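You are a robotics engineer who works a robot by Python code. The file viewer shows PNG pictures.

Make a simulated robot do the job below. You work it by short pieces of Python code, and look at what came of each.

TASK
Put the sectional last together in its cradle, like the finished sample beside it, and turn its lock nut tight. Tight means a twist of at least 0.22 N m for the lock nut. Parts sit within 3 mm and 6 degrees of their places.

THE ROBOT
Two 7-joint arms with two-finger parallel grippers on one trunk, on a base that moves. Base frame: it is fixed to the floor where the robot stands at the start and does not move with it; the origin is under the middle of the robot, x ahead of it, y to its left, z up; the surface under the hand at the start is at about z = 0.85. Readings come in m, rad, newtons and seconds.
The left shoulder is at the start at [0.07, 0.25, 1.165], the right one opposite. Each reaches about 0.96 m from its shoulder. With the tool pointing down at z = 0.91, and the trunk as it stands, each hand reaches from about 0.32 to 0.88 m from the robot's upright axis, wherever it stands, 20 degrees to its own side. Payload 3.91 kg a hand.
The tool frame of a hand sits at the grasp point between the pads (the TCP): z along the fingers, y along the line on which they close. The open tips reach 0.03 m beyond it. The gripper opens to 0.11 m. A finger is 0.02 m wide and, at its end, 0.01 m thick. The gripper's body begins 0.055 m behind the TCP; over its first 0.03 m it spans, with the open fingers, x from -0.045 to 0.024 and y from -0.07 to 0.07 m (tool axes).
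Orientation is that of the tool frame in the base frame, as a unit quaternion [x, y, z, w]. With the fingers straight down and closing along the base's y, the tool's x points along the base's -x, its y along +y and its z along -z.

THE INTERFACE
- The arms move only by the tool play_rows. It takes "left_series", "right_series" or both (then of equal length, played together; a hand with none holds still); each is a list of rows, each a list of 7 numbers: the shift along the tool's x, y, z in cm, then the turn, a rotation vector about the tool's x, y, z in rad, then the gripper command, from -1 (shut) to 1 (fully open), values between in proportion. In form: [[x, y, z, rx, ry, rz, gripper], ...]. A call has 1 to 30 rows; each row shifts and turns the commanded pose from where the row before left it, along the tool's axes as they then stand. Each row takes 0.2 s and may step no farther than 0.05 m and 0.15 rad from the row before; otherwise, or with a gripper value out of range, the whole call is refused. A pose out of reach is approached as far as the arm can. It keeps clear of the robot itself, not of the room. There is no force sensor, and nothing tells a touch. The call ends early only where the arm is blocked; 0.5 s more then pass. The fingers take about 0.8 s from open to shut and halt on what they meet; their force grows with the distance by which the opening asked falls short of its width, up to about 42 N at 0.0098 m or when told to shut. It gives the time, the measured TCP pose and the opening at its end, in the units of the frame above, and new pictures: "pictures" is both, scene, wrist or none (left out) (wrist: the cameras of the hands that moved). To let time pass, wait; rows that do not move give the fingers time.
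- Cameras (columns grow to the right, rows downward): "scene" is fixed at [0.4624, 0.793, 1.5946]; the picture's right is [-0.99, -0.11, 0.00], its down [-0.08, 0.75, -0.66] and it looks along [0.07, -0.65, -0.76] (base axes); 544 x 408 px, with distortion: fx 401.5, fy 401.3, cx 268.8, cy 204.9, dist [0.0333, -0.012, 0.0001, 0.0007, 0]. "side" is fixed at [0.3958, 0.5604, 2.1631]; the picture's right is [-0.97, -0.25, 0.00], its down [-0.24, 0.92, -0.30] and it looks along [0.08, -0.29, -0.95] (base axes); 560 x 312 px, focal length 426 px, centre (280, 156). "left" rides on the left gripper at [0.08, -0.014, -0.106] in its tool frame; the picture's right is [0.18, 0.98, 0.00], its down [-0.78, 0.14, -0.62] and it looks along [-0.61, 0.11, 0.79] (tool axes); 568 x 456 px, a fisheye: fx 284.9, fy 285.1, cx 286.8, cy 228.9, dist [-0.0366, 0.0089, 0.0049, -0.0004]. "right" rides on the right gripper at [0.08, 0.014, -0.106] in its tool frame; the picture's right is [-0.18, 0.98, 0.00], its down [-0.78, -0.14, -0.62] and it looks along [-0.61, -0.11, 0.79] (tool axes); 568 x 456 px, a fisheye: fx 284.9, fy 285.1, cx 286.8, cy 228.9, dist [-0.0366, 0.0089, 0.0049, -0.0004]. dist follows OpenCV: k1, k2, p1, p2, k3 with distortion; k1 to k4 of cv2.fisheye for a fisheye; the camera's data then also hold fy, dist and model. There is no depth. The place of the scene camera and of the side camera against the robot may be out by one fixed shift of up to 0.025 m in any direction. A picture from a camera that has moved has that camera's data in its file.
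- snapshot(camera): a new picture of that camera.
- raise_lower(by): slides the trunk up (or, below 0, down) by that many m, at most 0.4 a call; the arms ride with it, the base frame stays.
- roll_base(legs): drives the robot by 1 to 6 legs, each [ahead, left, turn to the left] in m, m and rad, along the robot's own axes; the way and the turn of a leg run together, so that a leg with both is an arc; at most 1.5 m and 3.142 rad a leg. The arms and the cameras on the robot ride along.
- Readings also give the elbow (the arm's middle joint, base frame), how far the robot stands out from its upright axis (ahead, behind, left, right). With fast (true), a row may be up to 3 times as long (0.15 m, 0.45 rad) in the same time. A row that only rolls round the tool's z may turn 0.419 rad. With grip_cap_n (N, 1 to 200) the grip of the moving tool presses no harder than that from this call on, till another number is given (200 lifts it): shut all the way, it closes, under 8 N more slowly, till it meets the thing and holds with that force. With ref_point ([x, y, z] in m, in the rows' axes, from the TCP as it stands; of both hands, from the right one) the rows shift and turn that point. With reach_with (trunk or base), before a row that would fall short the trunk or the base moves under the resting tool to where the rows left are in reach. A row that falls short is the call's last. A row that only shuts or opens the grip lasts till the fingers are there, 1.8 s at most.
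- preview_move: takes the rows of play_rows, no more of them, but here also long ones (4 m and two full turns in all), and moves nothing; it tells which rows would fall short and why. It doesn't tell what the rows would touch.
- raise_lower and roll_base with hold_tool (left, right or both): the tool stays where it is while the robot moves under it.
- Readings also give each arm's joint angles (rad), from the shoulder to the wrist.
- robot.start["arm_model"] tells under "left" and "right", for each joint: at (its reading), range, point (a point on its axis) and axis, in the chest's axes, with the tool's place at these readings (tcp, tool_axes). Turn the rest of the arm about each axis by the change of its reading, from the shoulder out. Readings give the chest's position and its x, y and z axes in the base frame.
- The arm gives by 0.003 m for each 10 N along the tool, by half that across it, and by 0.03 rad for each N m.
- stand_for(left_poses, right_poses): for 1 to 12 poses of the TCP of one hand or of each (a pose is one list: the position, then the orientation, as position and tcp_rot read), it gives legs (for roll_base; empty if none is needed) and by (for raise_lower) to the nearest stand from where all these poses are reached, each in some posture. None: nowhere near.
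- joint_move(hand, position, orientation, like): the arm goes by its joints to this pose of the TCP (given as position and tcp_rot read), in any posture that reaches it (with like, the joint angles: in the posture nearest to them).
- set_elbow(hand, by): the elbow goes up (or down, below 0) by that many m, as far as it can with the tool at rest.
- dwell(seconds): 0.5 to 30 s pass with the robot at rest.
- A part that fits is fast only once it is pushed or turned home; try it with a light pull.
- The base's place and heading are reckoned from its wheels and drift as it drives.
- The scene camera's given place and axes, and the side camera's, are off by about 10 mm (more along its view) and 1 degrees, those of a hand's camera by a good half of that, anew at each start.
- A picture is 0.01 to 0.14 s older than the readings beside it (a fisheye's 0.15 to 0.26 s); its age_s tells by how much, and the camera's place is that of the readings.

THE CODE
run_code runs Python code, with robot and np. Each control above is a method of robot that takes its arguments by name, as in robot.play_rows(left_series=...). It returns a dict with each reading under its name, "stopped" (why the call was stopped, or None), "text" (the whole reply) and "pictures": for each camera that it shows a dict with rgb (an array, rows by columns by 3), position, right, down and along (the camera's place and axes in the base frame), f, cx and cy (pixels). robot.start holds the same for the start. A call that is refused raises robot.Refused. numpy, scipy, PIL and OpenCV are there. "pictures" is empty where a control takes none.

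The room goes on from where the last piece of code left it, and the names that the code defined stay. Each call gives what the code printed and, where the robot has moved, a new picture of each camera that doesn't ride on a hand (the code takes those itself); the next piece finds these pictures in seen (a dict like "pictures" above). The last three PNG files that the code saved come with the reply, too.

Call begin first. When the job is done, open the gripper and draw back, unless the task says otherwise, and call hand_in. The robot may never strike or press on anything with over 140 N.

Request:
begin()

```text
The code runs in /workdir/runs/start0.
clock: 0.0
left_position: [0.4341, 0.3715, 1.1185]
left_tcp_rot: [0.0, 1.0, 0.0, -0.001]
left_opening: 0.1101
left_joint angles: [1.381, 1.241, -0.904, 2.136, 1.789, -2.011, 0.923]
left_elbow: [0.2117, 0.626, 1.1508]
right_position: [0.5009, -0.0187, 1.134]
right_tcp_rot: [0.0, 1.0, -0.001, -0.001]
right_opening: 0.1099
right_joint angles: [1.581, 0.318, -1.152, 1.803, -1.459, 1.977, -1.634]
right_elbow: [0.4512, -0.3559, 1.1774]
trunk travel left (down, up): [-0.6, 0.34]
robot x, y, heading: [-0.0015, -0.0026, -0.0]
stands out: [0.546, 0.29, 0.707, 0.43]
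chest position: [0.0033, 0.0022, 1.1648]
chest axes: [[1.0, 0.0, -0.0036], [0.0, 1.0, -0.0013], [0.0036, 0.0013, 1.0]]
at 0 s; pictures: scene, side
```

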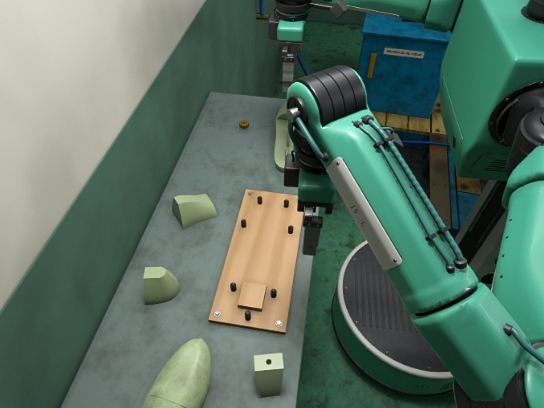

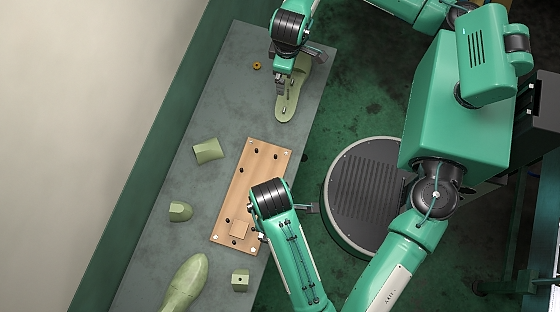

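```python
from PIL import Image
import cv2, json
print(robot.start.keys())
def save(p,name,s=2,crop=None):
    im=Image.fromarray(p['rgb'] if isinstance(p,dict) else p)
    if crop: im=im.crop(crop)
    im=im.resize((int(im.width*s),int(im.height*s)),Image.LANCZOS); im.save(name)
L=robot.snapshot(camera='left'); R=robot.snapshot(camera='right')
print(L.keys(), L['text'])
print({k:v for k,v in L['pictures']['left'].items() if k!='rgb'})
print({k:v for k,v in R['pictures']['right'].items() if k!='rgb'})
save(L['pictures']['left'],'l.png');save(R['pictures']['right'],'r.png')
save(robot.start['pictures']['scene'],'s.png',3,(60,60,380,408))
print(robot.start['arm_model'])
```

```text
dict_keys(['stopped', 'text', 'clock', 'left_position', 'left_tcp_rot', 'left_opening', 'left_joint angles', 'left_elbow', 'right_position', 'right_tcp_rot', 'right_opening', 'right_joint angles', 'right_elbow', 'trunk travel left (down, up)', 'robot x, y, heading', 'stands out', 'chest position', 'chest axes', 'pictures', 'arm_model'])
dict_keys(['stopped', 'text', 'taken', 'pictures']) taken
{'position': array([0.355 , 0.3566, 1.2247]), 'right': array([-0.1782,  0.984 , -0.0015]), 'down': array([0.776 , 0.1414, 0.6146]), 'along': array([ 0.6049,  0.1084, -0.7888]), 'f': 284.9, 'cx': 286.8, 'cy': 228.9, 'fy': 285.1, 'dist': array([-0.0366,  0.0089,  0.0049, -0.0004]), 'model': 'fisheye', 'age_s': 0.233}
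{'position': array([ 0.4207, -0.0057,  1.2417]), 'right': array([ 1.800e-01,  9.837e-01, -1.000e-04]), 'down': array([ 0.7755, -0.1418,  0.6151]), 'along': array([ 0.6051, -0.1108, -0.7885]), 'f': 284.9, 'cx': 286.8, 'cy': 228.9, 'fy': 285.1, 'dist': array([-0.0366,  0.0089,  0.0049, -0.0004]), 'model': 'fisheye', 'age_s': 0.245}
{'left': {'at': [1.38038, 1.24163, -0.9046, 2.13646, 1.78914, -2.0101, 0.92276], 'range': [[-1.15192, 2.96706], [-0.40143, 2.56563], [-2.56563, 2.56563], [0.03491, 2.51327], [-2.86234, 2.86234], [-2.00713, 2.00713], [-3.00197, 3.00197]], 'point': [[0.0658, 0.1728, 0.0008], [0.0658, 0.2484, 0.0009], [0.104, 0.362, -0.0061], [0.2098, 0.6219, -0.0132], [0.2886, 0.5496, 0.0414], [0.4254, 0.3679, 0.1489], [0.4258, 0.368, 0.0939]], 'axis': [[0.0, -1.0, -0.0013], [0.1857, -0.0013, 0.9826], [-0.3176, -0.9464, 0.0588], [0.4287, -0.1986, -0.8814], [-0.5438, 0.7223, -0.4272], [-0.7972, -0.6037, -0.006], [-0.0061, -0.0019, 1.0]], 'slides': [False, False, False, False, False, False, False], 'tcp': [0.4266, 0.3683, -0.0411], 'tool_axes': [[-1.0, -0.0001, -0.0061], [-0.0001, 1.0, 0.0019], [0.0061, 0.0019, -1.0]]}, 'right': {'at': [1.58214, 0.31835, -1.15244, 1.80223, -1.45962, 1.97763, -1.63293], 'range': [[-1.15192, 2.96706], [-0.40143, 2.56563], [-2.56563, 2.56563], [0.03491, 2.51327], [-2.86234, 2.86234], [-2.00713, 2.00713], [-3.00197, 3.00197]], 'point': [[0.0658, -0.176, 0.0003], [0.0658, -0.2516, 0.0002], [0.1798, -0.2891, 0.0019], [0.4513, -0.3595, 0.0139], [0.4775, -0.2531, 0.0632], [0.4913, -0.0227, 0.1632], [0.4916, -0.0226, 0.1082]], 'axis': [[0.0, -1.0, -0.0013], [0.0149, 0.0013, -0.9999], [0.9496, -0.3131, 0.0137], [-0.1408, -0.3871, 0.9112], [0.0546, 0.916, 0.3975], [-0.9981, 0.0621, -0.006], [0.0061, 0.0017, -1.0]], 'slides': [False, False, False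, False, False, False, False], 'tcp': [0.4924, -0.0223, -0.0268], 'tool_axes': [[-1.0, 0.0001, -0.0061], [0.0001, 1.0, 0.0017], [0.0061, 0.0017, -1.0]]}}
at 0 s; pictures: l.png, r.png, s.png
```

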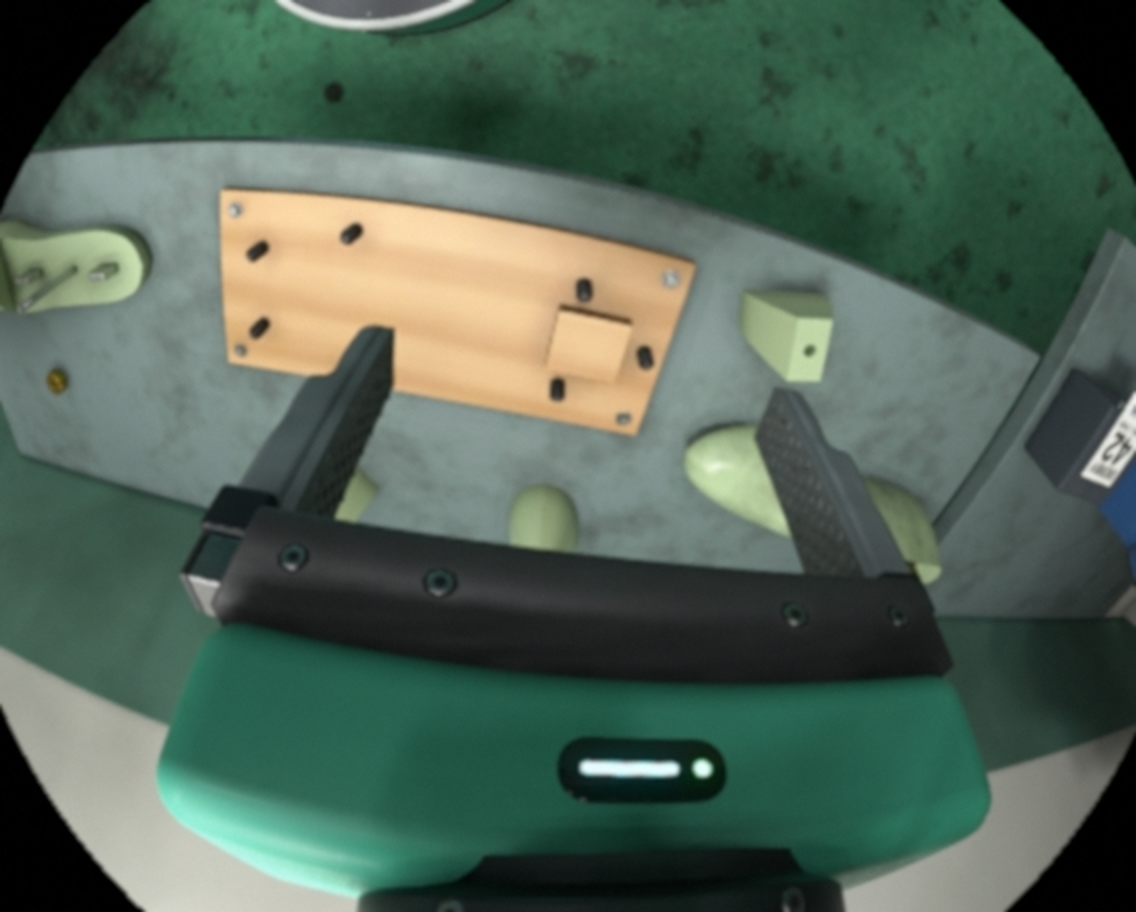

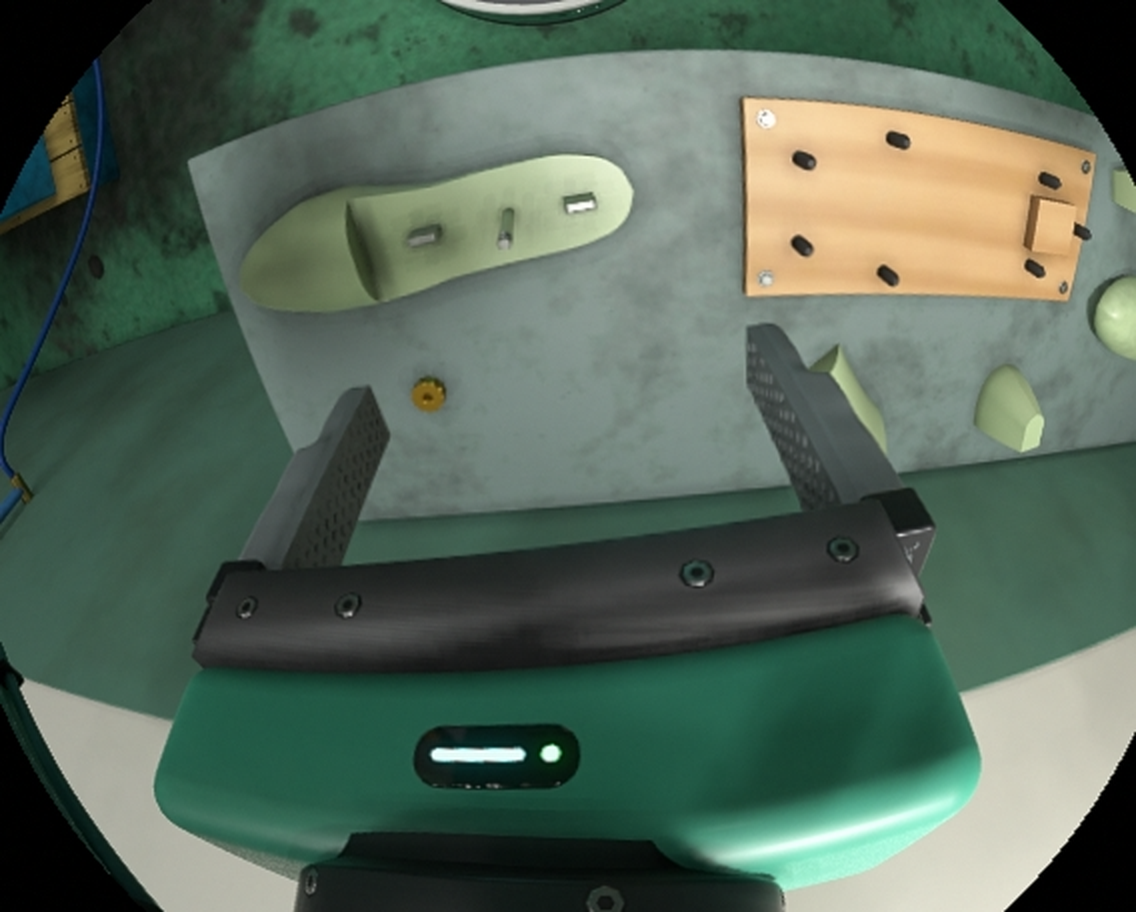

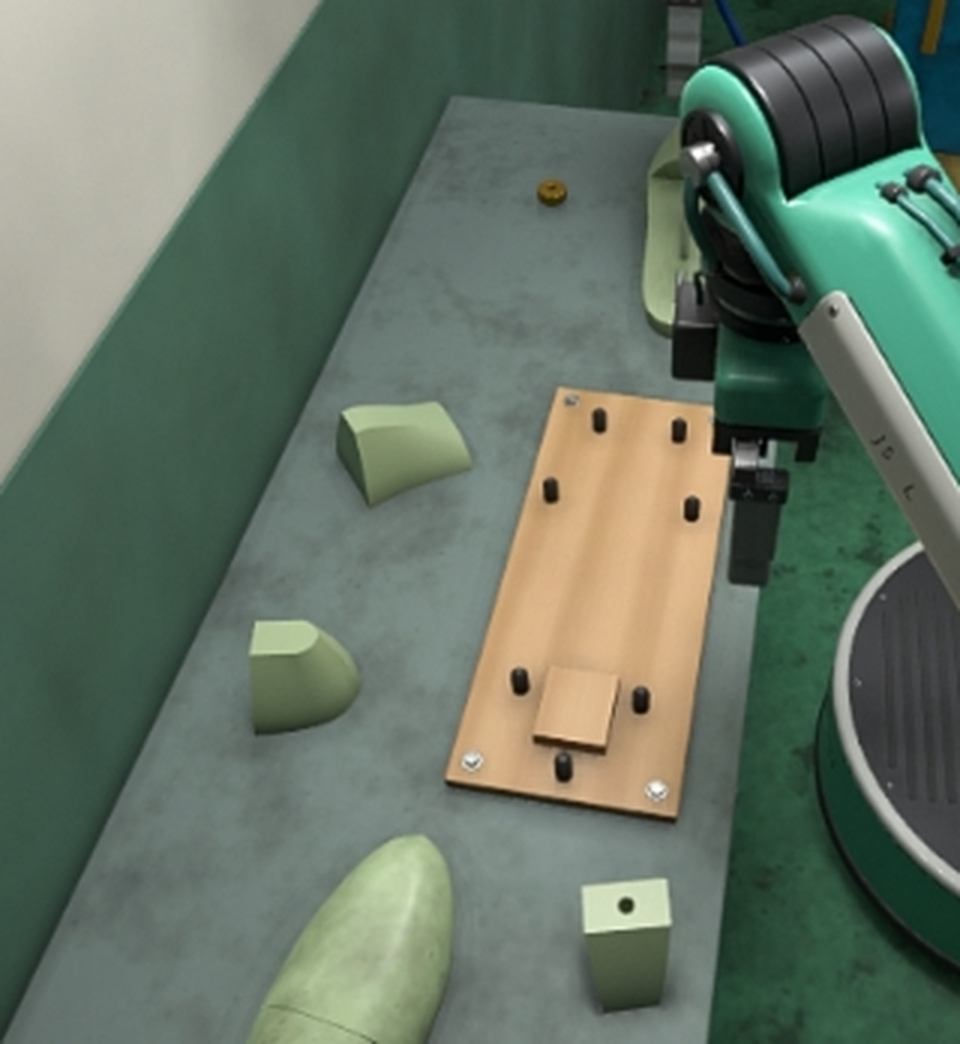

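```python
from scipy.spatial.transform import Rotation as Rot
import pickle, time
np.set_printoptions(precision=4,suppress=True,linewidth=150)
ST={k:v for k,v in robot.start.items() if k not in('pictures','arm_model')}
def upd(r):
    for k,v in r.items():
        if k not in('pictures',): ST[k]=v
    return r
def pose(h): return np.array(ST[h+'_position'],float), Rot.from_quat(ST[h+'_tcp_rot']).as_matrix()
def camR(p): return np.stack([p['right'],p['down'],p['along']],1)
def undist(p,uv):
    uv=np.array(uv,float).reshape(-1,1,2)
    K=np.array([[p['f'],0,p['cx']],[0,p.get('fy',p['f']),p['cy']],[0,0,1]])
    if p.get('model')=='fisheye':
        xy=(uv[:,0]-[K[0,2],K[1,2]])/[K[0,0],K[1,1]]
        td=np.linalg.norm(xy,axis=1); t=td.copy(); k=p['dist']
        for i in range(12):
            f=t*(1+k[0]*t**2+k[1]*t**4+k[2]*t**6+k[3]*t**8)-td
            t-=f/(1+3*k[0]*t**2+5*k[1]*t**4+7*k[2]*t**6+9*k[3]*t**8)
        return np.c_[xy/np.maximum(td,1e-9)[:,None]*np.sin(t)[:,None],np.cos(t)]
    d=np.array(p['dist'],float) if 'dist' in p and p['dist'] is not None else np.zeros(5)
    xy=cv2.undistortPoints(uv,K,d)[:,0]
    v=np.c_[xy,np.ones(len(xy))]; return v/np.linalg.norm(v,axis=1)[:,None]
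def projc(p,Xc):
    Xc=np.atleast_2d(Xc)
    if p.get('model')=='fisheye':
        r=np.linalg.norm(Xc[:,:2],axis=1); t=np.arctan2(r,Xc[:,2]); k=p['dist']
        td=t*(1+k[0]*t**2+k[1]*t**4+k[2]*t**6+k[3]*t**8)
        xy=Xc[:,:2]/np.maximum(r,1e-12)[:,None]*td[:,None]
    else:
        xy=Xc[:,:2]/Xc[:,2:]
        if 'dist' in p and p['dist'] is not None:
            k1,k2,p1,p2,k3=p['dist']; r2=(xy**2).sum(1); x,y=xy.T
            f=1+k1*r2+k2*r2**2+k3*r2**3
            xy=np.c_[x*f+2*p1*x*y+p2*(r2+2*x*x),y*f+p1*(r2+2*y*y)+2*p2*x*y]
    return xy*[p['f'],p.get('fy',p['f'])]+[p['cx'],p['cy']]
CAL={'left':np.zeros(6),'right':np.zeros(6)}
NOM={}
def campose(p):
    h=p.get('hand')
    if h is None: return np.array(p['position']),camR(p)
    t0,R0=NOM[h]; c=CAL[h]
    return p['P']+p['R']@(t0+c[:3]), p['R']@R0@Rot.from_rotvec(c[3:6]).as_matrix()
def ray(p,uv):
    o,Rm=campose(p); return o,undist(p,uv)@Rm.T
def onz(p,uv,z):
    o,d=ray(p,uv); return o+d*((z-o[2])/d[:,2])[:,None]
def proj(p,X):
    o,Rm=campose(p); return projc(p,(np.atleast_2d(X)-o)@Rm)
def tri(obs):
    A=np.zeros((3,3));b=np.zeros(3)
    for p,uv in obs:
        o,d=ray(p,uv);d=d[0];M=np.eye(3)-np.outer(d,d);A+=M;b+=M@o
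    X=np.linalg.solve(A,b)
    return X,[np.round(proj(p,X)[0]-uv,1) for p,uv in obs]
DB=[]
def tag(p,h):
    p=dict(p); p['hand']=h; p['P'],p['R']=pose(h); p['open']=ST[h+'_opening']; p['id']=len(DB); DB.append(p); return p
def snap(h):
    p=robot.snapshot(camera=h)['pictures'][h]
    return tag(p,h) if h in('left','right') else p
for h,r in(('left',L),('right',R)):
    p=r['pictures'][h]; P,Rm=pose(h)
    U,_,Vt=np.linalg.svd(Rm.T@camR(p))
    NOM[h]=(Rm.T@(p['position']-P),U@Vt); print(h,NOM[h])
l0=tag(L['pictures']['left'],'left'); r0=tag(R['pictures']['right'],'right')
sc0=robot.start['pictures']['scene']; sd0=robot.start['pictures']['side']
# screws
for nm,a,b in(('s1',(236,209),(766,118)),('s2',(241,350),(766,278)),('s3',(671,278),(1086,166)),('s4',(624,418),(1063,287)),('nut',(57,380),(429,394))):
    print(nm,tri([(l0,np.array(a)/2),(r0,np.array(b)/2)]))
for nm,uv in (('instep',(195,212)),('heel',(160,290)),('wedge',(269,390)),('sample toe',(198,345)),('nut',(244,124))):
    print(nm,onz(sc0,uv,0.86))
print(onz(r0,np.array([(242,280),(632,195),(580,205),(506,212),(425,238),(190,160),(360,520)])/2,0.86))
print(onz(sd0,[(162,305),(200,255)],0.86))
```

```text
left (array([ 0.0793, -0.0149, -0.106 ]), array([[ 0.1782, -0.7748, -0.6065],
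       [ 0.984 ,  0.1414,  0.1084],
       [ 0.0018, -0.6162,  0.7876]]))
right (array([ 0.0804,  0.0128, -0.1076]), array([[-0.18  , -0.7743, -0.6066],
       [ 0.9837, -0.1431, -0.1092],
       [-0.0022, -0.6164,  0.7874]]))
s1 (array([0.4582, 0.1208, 0.8484]), [array([-0. , -0.4]), array([0.1, 0.4])])
s2 (array([0.5822, 0.1131, 0.8454]), [array([-0. , -0.4]), array([0.2, 0.5])])
s3 (array([0.4774, 0.4475, 0.8484]), [array([-0. ,  1.8]), array([-0.3, -1.3])])
s4 (array([0.6026, 0.4424, 0.8435]), [array([0. , 1.4]), array([-0.3, -1.1])])
nut (array([ 0.6434, -0.1706,  0.8384]), [array([-0.1, -1.1]), array([0.5, 1.3])])
instep [[0.7057 0.2009 0.86  ]]
heel [[0.7284 0.4124 0.86  ]]
wedge [[0.4861 0.5788 0.86  ]]
sample toe [[0.6255 0.5155 0.86  ]]
nut [[ 0.6406 -0.1452  0.86  ]]
[[ 0.4917 -0.2847  0.86  ]
 [ 0.5024  0.0188  0.86  ]
 [ 0.5039 -0.0166  0.86  ]
 [ 0.499  -0.0664  0.86  ]
 [ 0.504  -0.1263  0.86  ]
 [ 0.3815 -0.2928  0.86  ]
 [ 0.7524 -0.2815  0.86  ]]
[[0.7169 0.6804 0.86  ]
 [0.6537 0.5183 0.86  ]]
at 0 s; pictures: none, as the robot has not moved
```

```python
def campose(p):
    h=p.get('hand'); o=np.array(p['position']); U,_,Vt=np.linalg.svd(camR(p)); Rm=U@Vt
    if h is None: return o,Rm
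    c=CAL[h]
    return o+Rm@c[:3], Rm@Rot.from_rotvec(c[3:6]).as_matrix()
RD=np.array([[-1,0,0],[0,1,0],[0,0,-1.]])
def Rz(a): return Rot.from_euler('z',a,degrees=True).as_matrix()
def Ry(a): return Rot.from_euler('y',a,degrees=True).as_matrix()
def Rx(a): return Rot.from_euler('x',a,degrees=True).as_matrix()
def down(yaw=0,tilt=0,roll=0): return Rz(yaw)@Ry(tilt)@Rx(roll)@RD   # tilt>0: fingers point back (-x)
CMD={h:pose(h) for h in('left','right')}
GR={'left':1.,'right':1.}
def mkrows(P0,R0,P1,R1,g,step=0.03,astep=0.12,n=None):
    rv=Rot.from_matrix(R0.T@R1).as_rotvec()
    if n is None: n=max(1,int(np.ceil(np.linalg.norm(P1-P0)/step-1e-6)),int(np.ceil(np.linalg.norm(rv)/astep-1e-6)))
    rows=[];Rc=R0
    for i in range(n):
        rows.append([*(Rc.T@(P1-P0)/n*100),*(rv/n),g]); Rc=Rc@Rot.from_rotvec(rv/n).as_matrix()
    return [[float(x) for x in r] for r in rows]
def rep(h):
    P,Rm=pose(h); Pc,Rc=CMD[h]
    print(h,'t=%.1f'%ST['clock'],'P',P,'err mm',np.round((P-Pc)*1000,1),'rot err deg',np.round(np.degrees(Rot.from_matrix(Rm@Rc.T).as_rotvec()),2),'open',ST[h+'_opening'],'J',ST[h+'_joint angles'])
def play(h,rows,**kw):
    for i in range(0,len(rows),30):
        r=upd(robot.play_rows(**{h+'_series':rows[i:i+30]},**kw))
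        if r['stopped']: print('STOPPED',r['stopped']); CMD[h]=pose(h); return r
    return r
def mv(h,P=None,Rm=None,g=None,step=0.03,astep=0.12,quiet=False,**kw):
    P0,R0=CMD[h]
    P=P0 if P is None else np.array(P,float); Rm=R0 if Rm is None else Rm
    if g is not None: GR[h]=g
    rows=mkrows(P0,R0,P,Rm,GR[h],step,astep)
    CMD[h]=(P,Rm)
    r=play(h,rows,**kw)
    if not quiet: rep(h)
    return r
def prev(h,P,Rm):
    P0,R0=CMD[h]
    rows=mkrows(P0,R0,np.array(P,float),Rm,GR[h],0.04,0.14)
    r=robot.preview_move(**{h+'_series':rows[:30]}); print(r['text'])
prev('left',[0.58,0.60,1.10],down(0,15))
r=mv('left',[0.58,0.60,1.10],down(0,15)); print(r['text'])
l1=snap('left'); save(l1,'l.png')
```

```text
every row is in reach
left t=3.2 P [0.5784 0.5947 1.1024] err mm [-1.6 -5.3  2.4] rot err deg [-0.03 -0.3  -0.23] open 0.1101 J [1.791, 1.119, -1.599, 1.194, 1.618, -2.016, 0.08]
clock: 3.2
left_position: [0.5784, 0.5947, 1.1024]
left_tcp_rot: [0.002, 0.992, 0.0, -0.128]
left_opening: 0.1101
left_joint angles: [1.791, 1.119, -1.599, 1.194, 1.618, -2.016, 0.08]
left_elbow: [0.2582, 0.6001, 1.217]
right_position: [0.5009, -0.0186, 1.1341]
right_tcp_rot: [0.0, 1.0, -0.001, -0.001]
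right_opening: 0.1099
right_joint angles: [1.552, 0.319, -1.147, 1.815, -1.485, 1.981, -1.63]
right_elbow: [0.4568, -0.3579, 1.1776]
left joints allow a turn about the tool's z of: [2.967, -2.967]
trunk travel left (down, up): [-0.6, 0.34]
robot x, y, heading: [-0.0015, -0.0026, -0.0]
stands out: [0.677, 0.29, 0.67, 0.43]
chest position: [0.0032, 0.0018, 1.1765]
chest axes: [[1.0, 0.0, -0.0039], [0.0, 1.0, -0.0017], [0.0039, 0.0017, 1.0]]
at 3 s; pictures: scene, side, l.png
```

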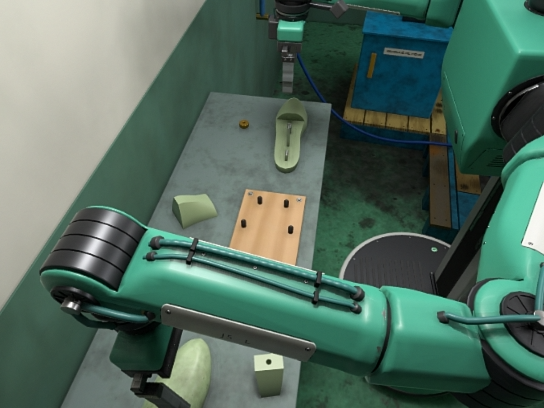

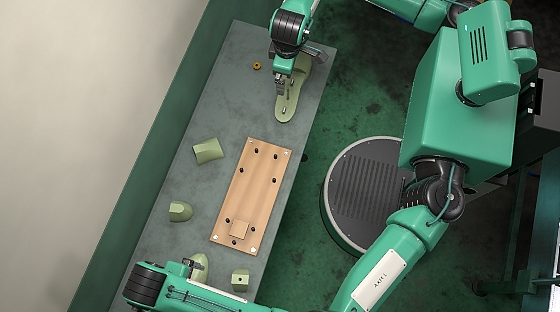

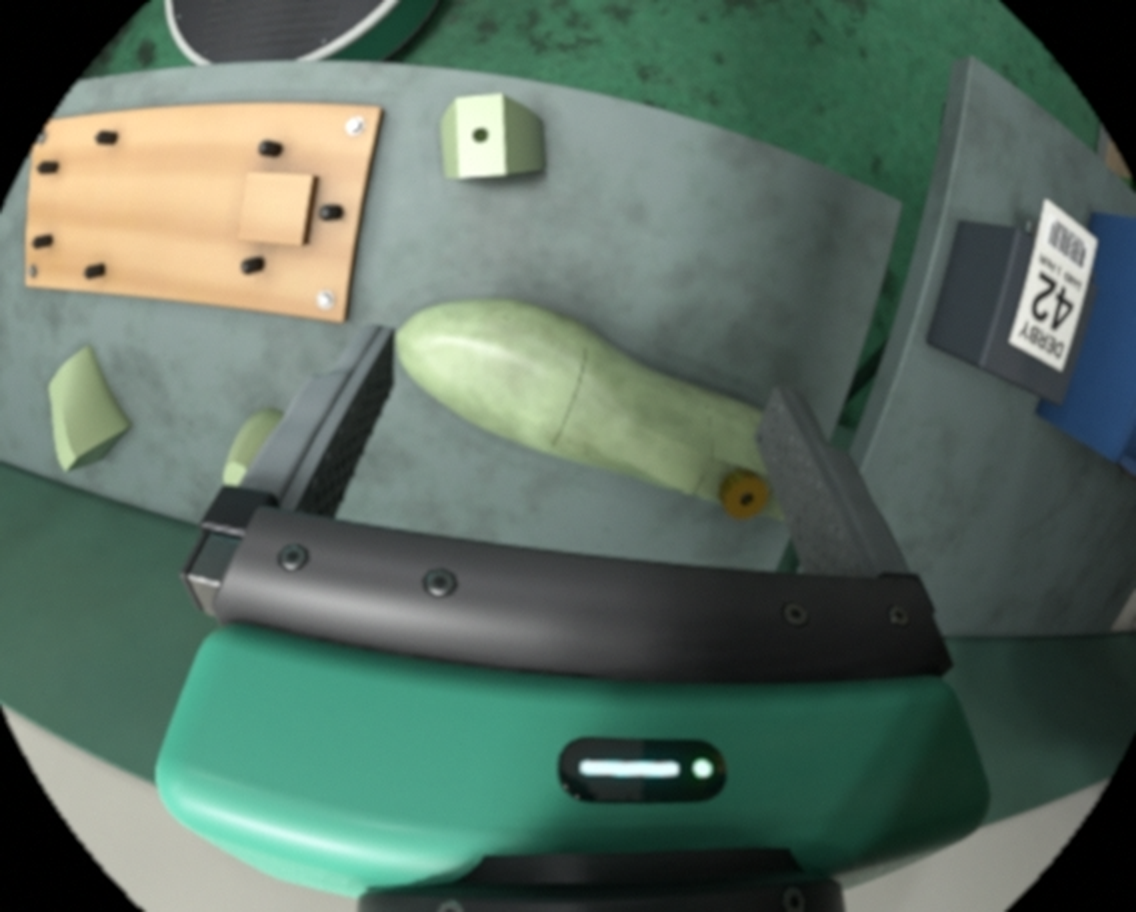

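```python
r=upd(robot.raise_lower(by=0.15)); print(r['text'])
for h in CMD: CMD[h]=pose(h)
prev('left',[0.60,0.70,1.06],down(-15,-10))
```

```text
clock: 5.6
left_position: [0.5788, 0.5957, 1.2524]
left_tcp_rot: [0.002, 0.992, 0.0, -0.129]
left_opening: 0.1101
left_joint angles: [1.808, 1.117, -1.621, 1.192, 1.628, -2.012, 0.08]
left_elbow: [0.2599, 0.6016, 1.366]
right_position: [0.5014, -0.02, 1.2838]
right_tcp_rot: [0.0, 1.0, -0.001, -0.002]
right_opening: 0.1099
right_joint angles: [1.553, 0.318, -1.145, 1.813, -1.484, 1.983, -1.63]
right_elbow: [0.459, -0.3562, 1.3275]
trunk travel left (down, up): [-0.762, 0.178]
robot x, y, heading: [-0.0015, -0.0026, -0.0]
stands out: [0.679, 0.29, 0.671, 0.429]
chest position: [0.0057, 0.003, 1.3244]
chest axes: [[1.0, 0.0, -0.0043], [0.0, 1.0, -0.0018], [0.0043, 0.0018, 1.0]]
every row is in reach
at 6 s; pictures: scene, side
```

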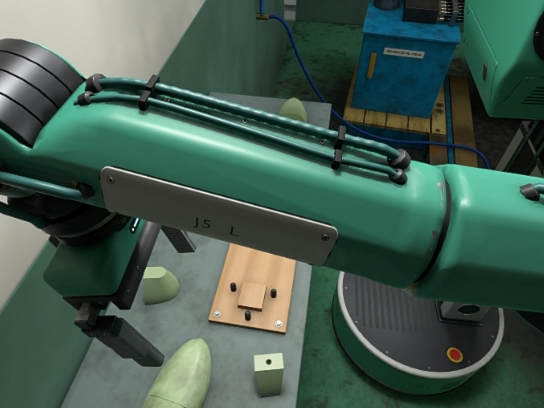

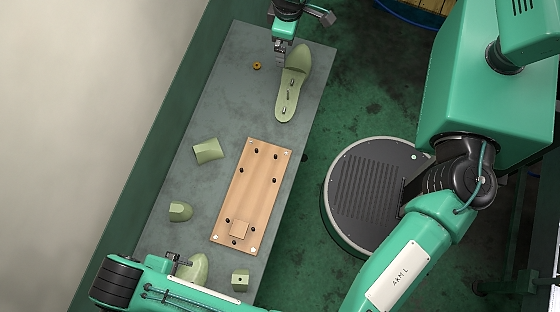

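```python
mv('left',[0.66,0.69,1.08],down(-15,10))
l2=snap('left'); save(l2,'l.png')
mv('left',[0.57,0.72,1.0],down(-15,-10))
l3=snap('left'); save(l3,'l2.png')
```

```text
left t=8.4 P [0.6608 0.6883 1.08  ] err mm [ 0.8 -1.7  0. ] rot err deg [0.1  0.17 0.12] open 0.1101 J [1.484, 0.859, -1.6, 0.532, 1.527, -1.614, -0.585]
left t=9.9 P [0.5697 0.7171 0.9981] err mm [-0.3 -2.9 -1.9] rot err deg [-0.05  0.29  0.23] open 0.1101 J [1.215, 1.3, -1.482, 1.1, 1.686, -1.145, -0.497]
at 10 s; pictures: scene, side, l.png, l2.png
```

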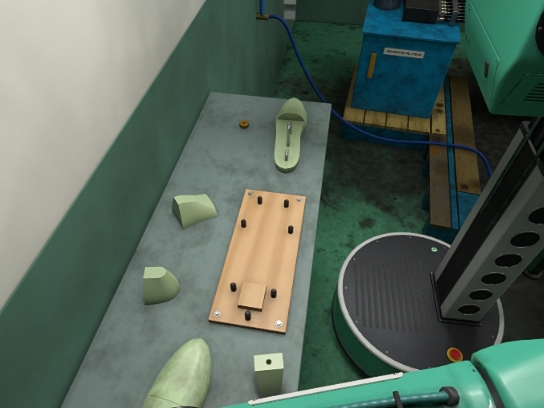

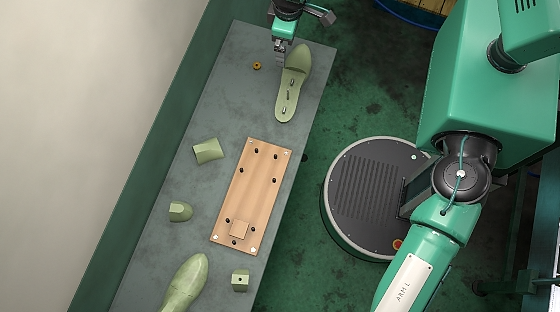

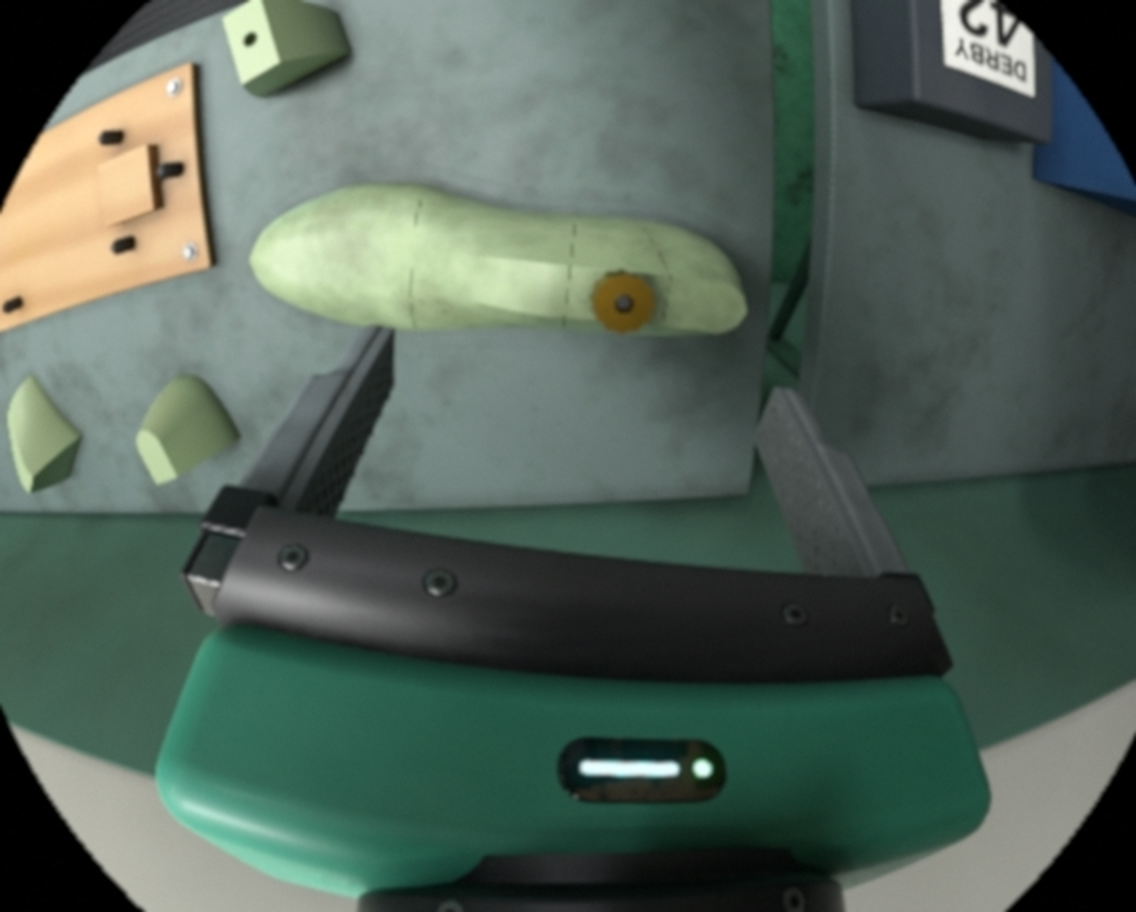

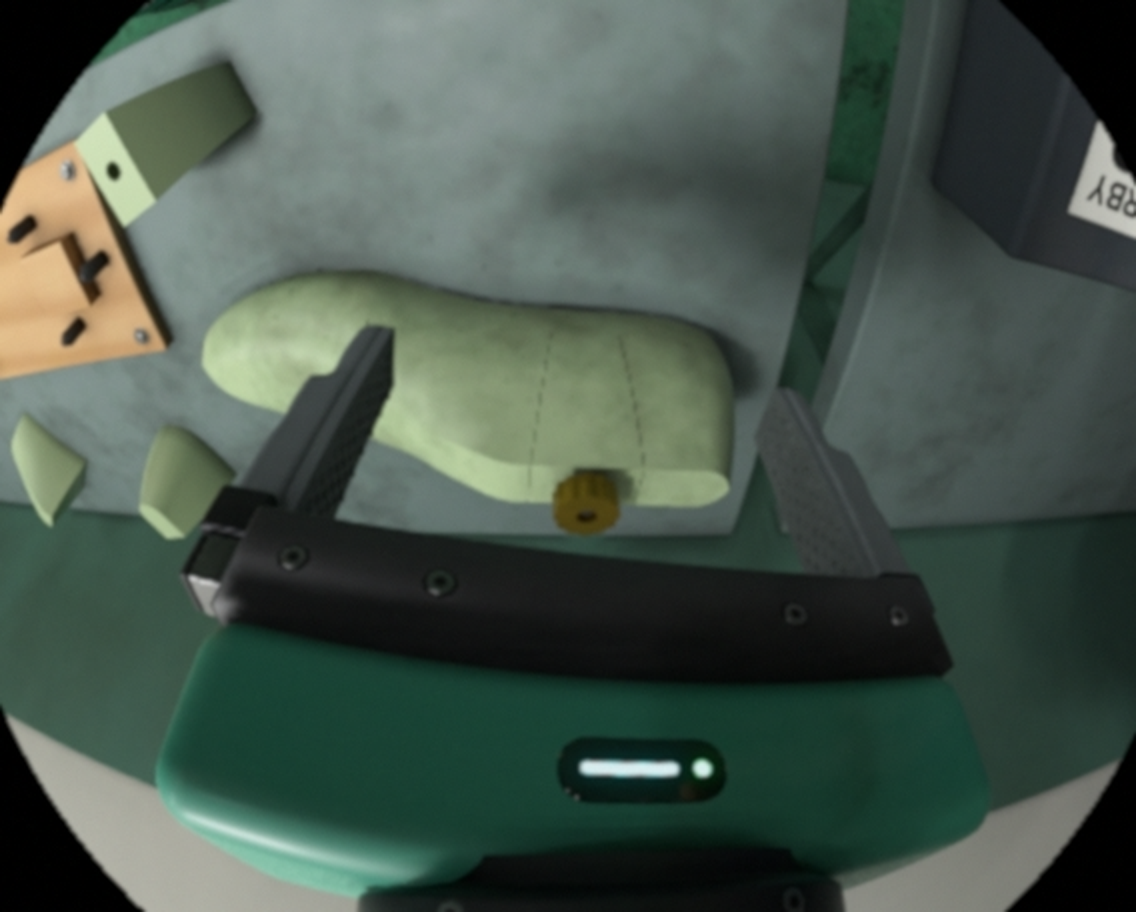

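```python
def vcam(p,X,half=0.06,n=900,up=(0,0,1)):
    o,Rm=campose(p); a=np.array(X)-o; d=np.linalg.norm(a); a/=d
    up=np.array(up,float)
    r=np.cross(a,up); r/=np.linalg.norm(r); dn=np.cross(a,r)
    f=n/2/(half/d)
    u,v=np.meshgrid(np.arange(n)-(n-1)/2,np.arange(n)-(n-1)/2)
    D=u.reshape(-1,1)*r+v.reshape(-1,1)*dn+f*a
    uv=projc(p,D@Rm).astype(np.float32).reshape(n,n,2)
    im=cv2.remap(p['rgb'],uv[...,0],uv[...,1],cv2.INTER_CUBIC)
    return dict(rgb=im,position=o,right=r,down=dn,along=a,f=f,cx=(n-1)/2,cy=(n-1)/2,src=p,map=uv)
def ortho(p,z,x0,x1,y0,y1,res=0.0003):
    # picture: up=+x, left=+y
    xs=np.arange(x1,x0,-res); ys=np.arange(y1,y0,-res)
    Y,X=np.meshgrid(ys,xs)
    uv=proj(p,np.c_[X.ravel(),Y.ravel(),np.full(X.size,z)]).astype(np.float32).reshape(*X.shape,2)
    return cv2.remap(p['rgb'],uv[...,0],uv[...,1],cv2.INTER_CUBIC)
def sv(name,*ims,cols=None):
    ims=[i['rgb'] if isinstance(i,dict) else i for i in ims]
    cols=cols or len(ims); H=max(i.shape[0] for i in ims);W=max(i.shape[1] for i in ims)
    out=np.zeros((H*int(np.ceil(len(ims)/cols)),W*cols,3),np.uint8)
    for k,i in enumerate(ims): out[k//cols*H:k//cols*H+i.shape[0],k%cols*W:k%cols*W+i.shape[1]]=i
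    Image.fromarray(out).save(name)
mv('left',[0.52,0.64,1.04],down(0,10))
mv('left',[0.50,0.58,1.01],down(0,15))
l4=snap('left')
mv('right',[0.53,-0.10,1.02],down(0,10))
r1=snap('right')
save(l4,'l.png');save(r1,'r.png')
sv('v.png',vcam(l3,[0.68,0.69,0.89],0.11,800),vcam(l3,[0.485,0.575,0.88],0.06,800))
```

```text
left t=11.3 P [0.5183 0.6381 1.0393] err mm [-1.7 -1.9 -0.7] rot err deg [0.15 0.21 0.45] open 0.1101 J [1.292, 1.316, -1.494, 1.361, 1.548, -1.539, 0.051]
left t=13.0 P [0.4963 0.581  1.0099] err mm [-3.7  1.  -0.1] rot err deg [ 0.16 -0.18  0.33] open 0.1101 J [1.264, 1.309, -1.525, 1.506, 1.555, -1.566, 0.204]
right t=16.2 P [ 0.5275 -0.0997  1.02  ] err mm [-2.5  0.3  0. ] rot err deg [-0.01 -0.13 -0.11] open 0.1099 J [1.358, 0.548, -1.604, 1.761, -1.618, 1.524, -1.927]
at 16 s; pictures: scene, side, l.png, r.png, v.png
```

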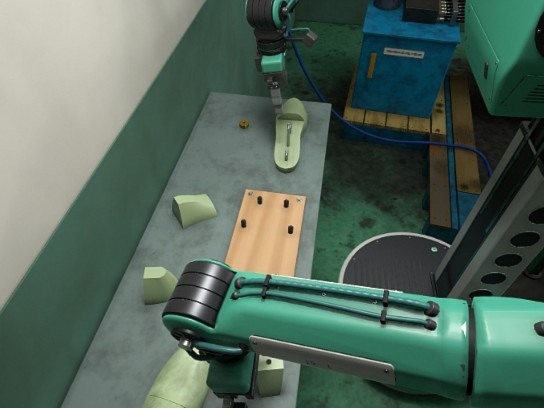

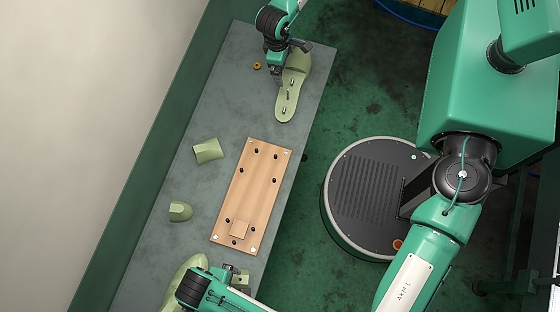

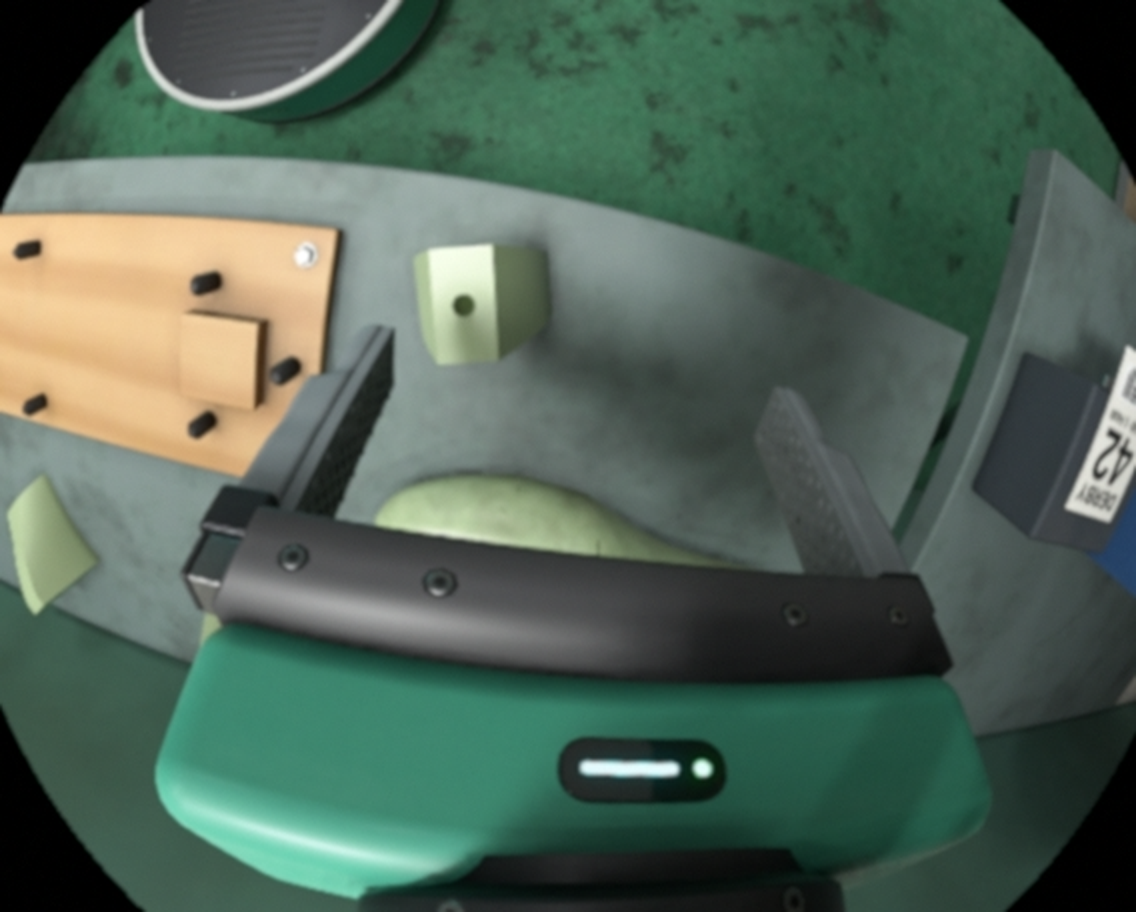

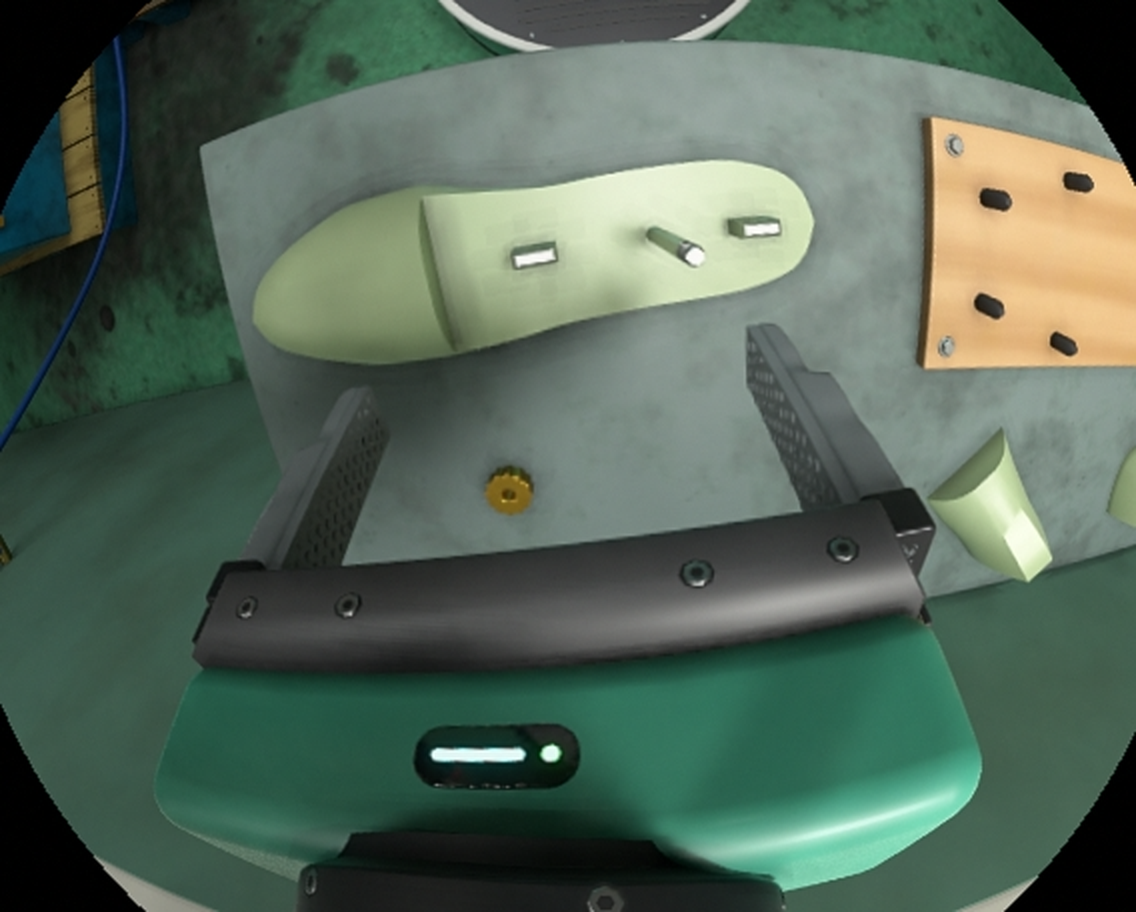

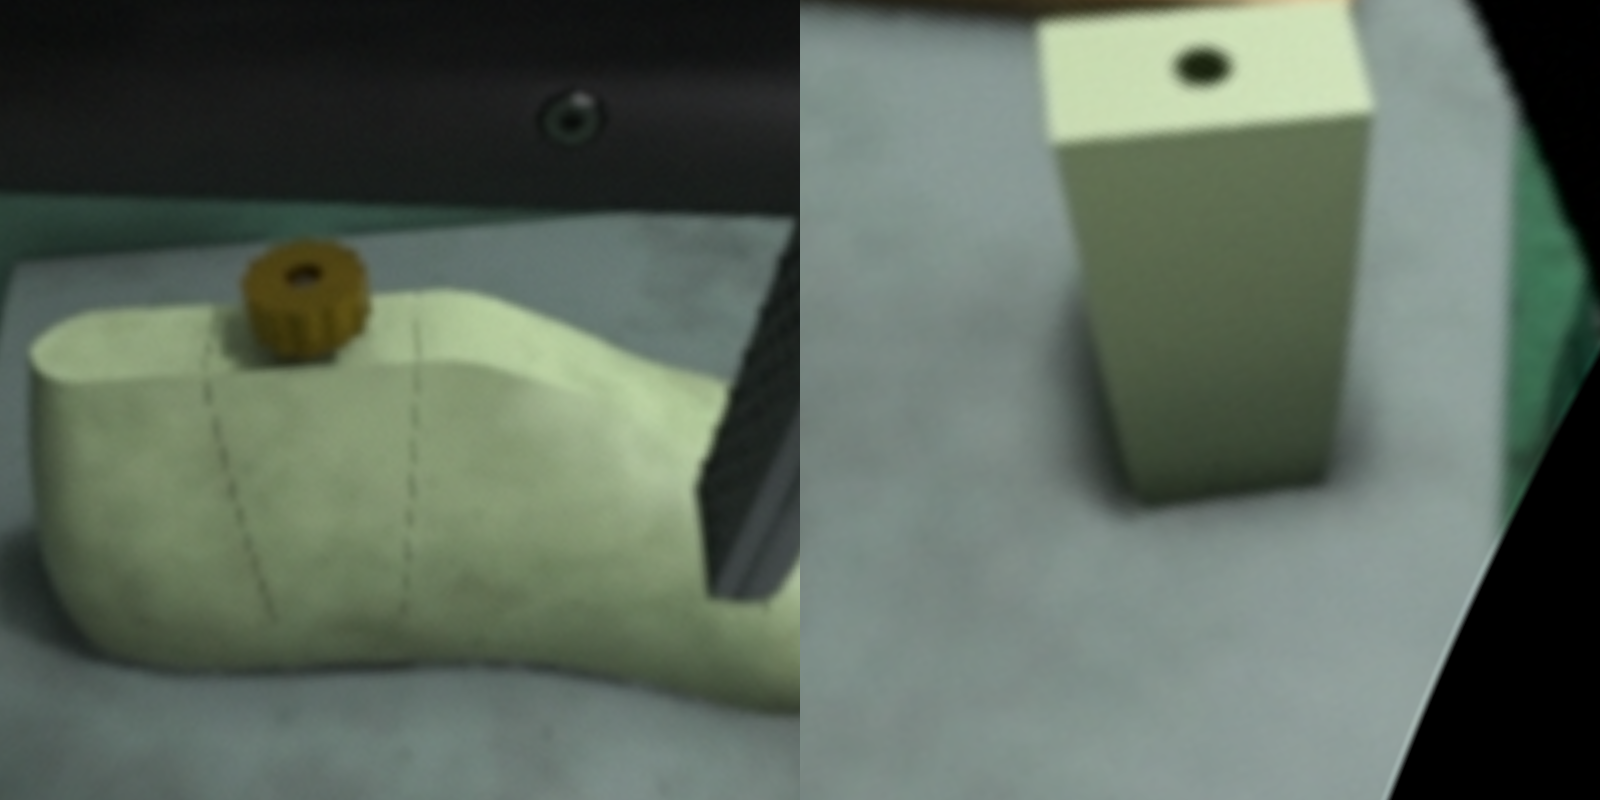

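```python
def lookP(h,X,dist,Rm,uv=(286,140)):
    t0,R0=NOM[h]; d=undist(l0,uv)[0]
    return np.array(X)-Rm@(R0@d*dist+t0)
LV=[]
for X,dist,yaw,tilt in (((0.56,0.36,0.85),0.27,0,10),((0.56,0.34,0.85),0.27,-50,5),((0.62,0.34,0.85),0.27,-90,0),((0.62,0.34,0.85),0.27,-30,-10),((0.60,0.33,0.85),0.27,40,0)):
    Rm=down(yaw,tilt); P=lookP('left',X,dist,Rm); print(P)
    mv('left',P,Rm)
    robot.dwell(seconds=0.5)
    LV.append(snap('left'))
sv('v.png',*LV,cols=3)
```

```text
[0.5736 0.3595 0.9974]
left t=18.3 P [0.5701 0.3582 0.9997] err mm [-3.5 -1.3  2.3] rot err deg [-0.08 -0.02  0.35] open 0.1101 J [1.246, 0.967, -1.487, 1.627, 1.484, -1.531, 0.663]
[0.5601 0.3392 0.998 ]
left t=21.0 P [0.5595 0.3383 1.    ] err mm [-0.6 -0.9  2. ] rot err deg [0.34 0.03 0.04] open 0.1101 J [1.306, 0.984, -1.573, 1.77, 1.368, -1.471, -0.065]
[0.6195 0.3522 0.9975]
left t=23.2 P [0.6198 0.3521 0.9967] err mm [ 0.3 -0.1 -0.8] rot err deg [-0.    0.16 -0.16] open 0.1101 J [1.312, 0.927, -1.559, 1.569, 1.414, -1.379, -0.915]
[0.5872 0.3584 0.9931]
left t=25.9 P [0.587  0.3584 0.9929] err mm [-0.2 -0.  -0.2] rot err deg [0.08 0.13 0.23] open 0.1101 J [1.206, 1.077, -1.478, 1.766, 1.318, -1.208, 0.192]
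[0.5909 0.3218 0.9975]
left t=29.1 P [0.5916 0.3203 0.9992] err mm [ 0.7 -1.5  1.7] rot err deg [ 0.04 -0.11  0.24] open 0.1101 J [1.215, 0.934, -1.44, 1.698, 1.335, -1.442, 1.471]
at 30 s; pictures: scene, side, v.png
```

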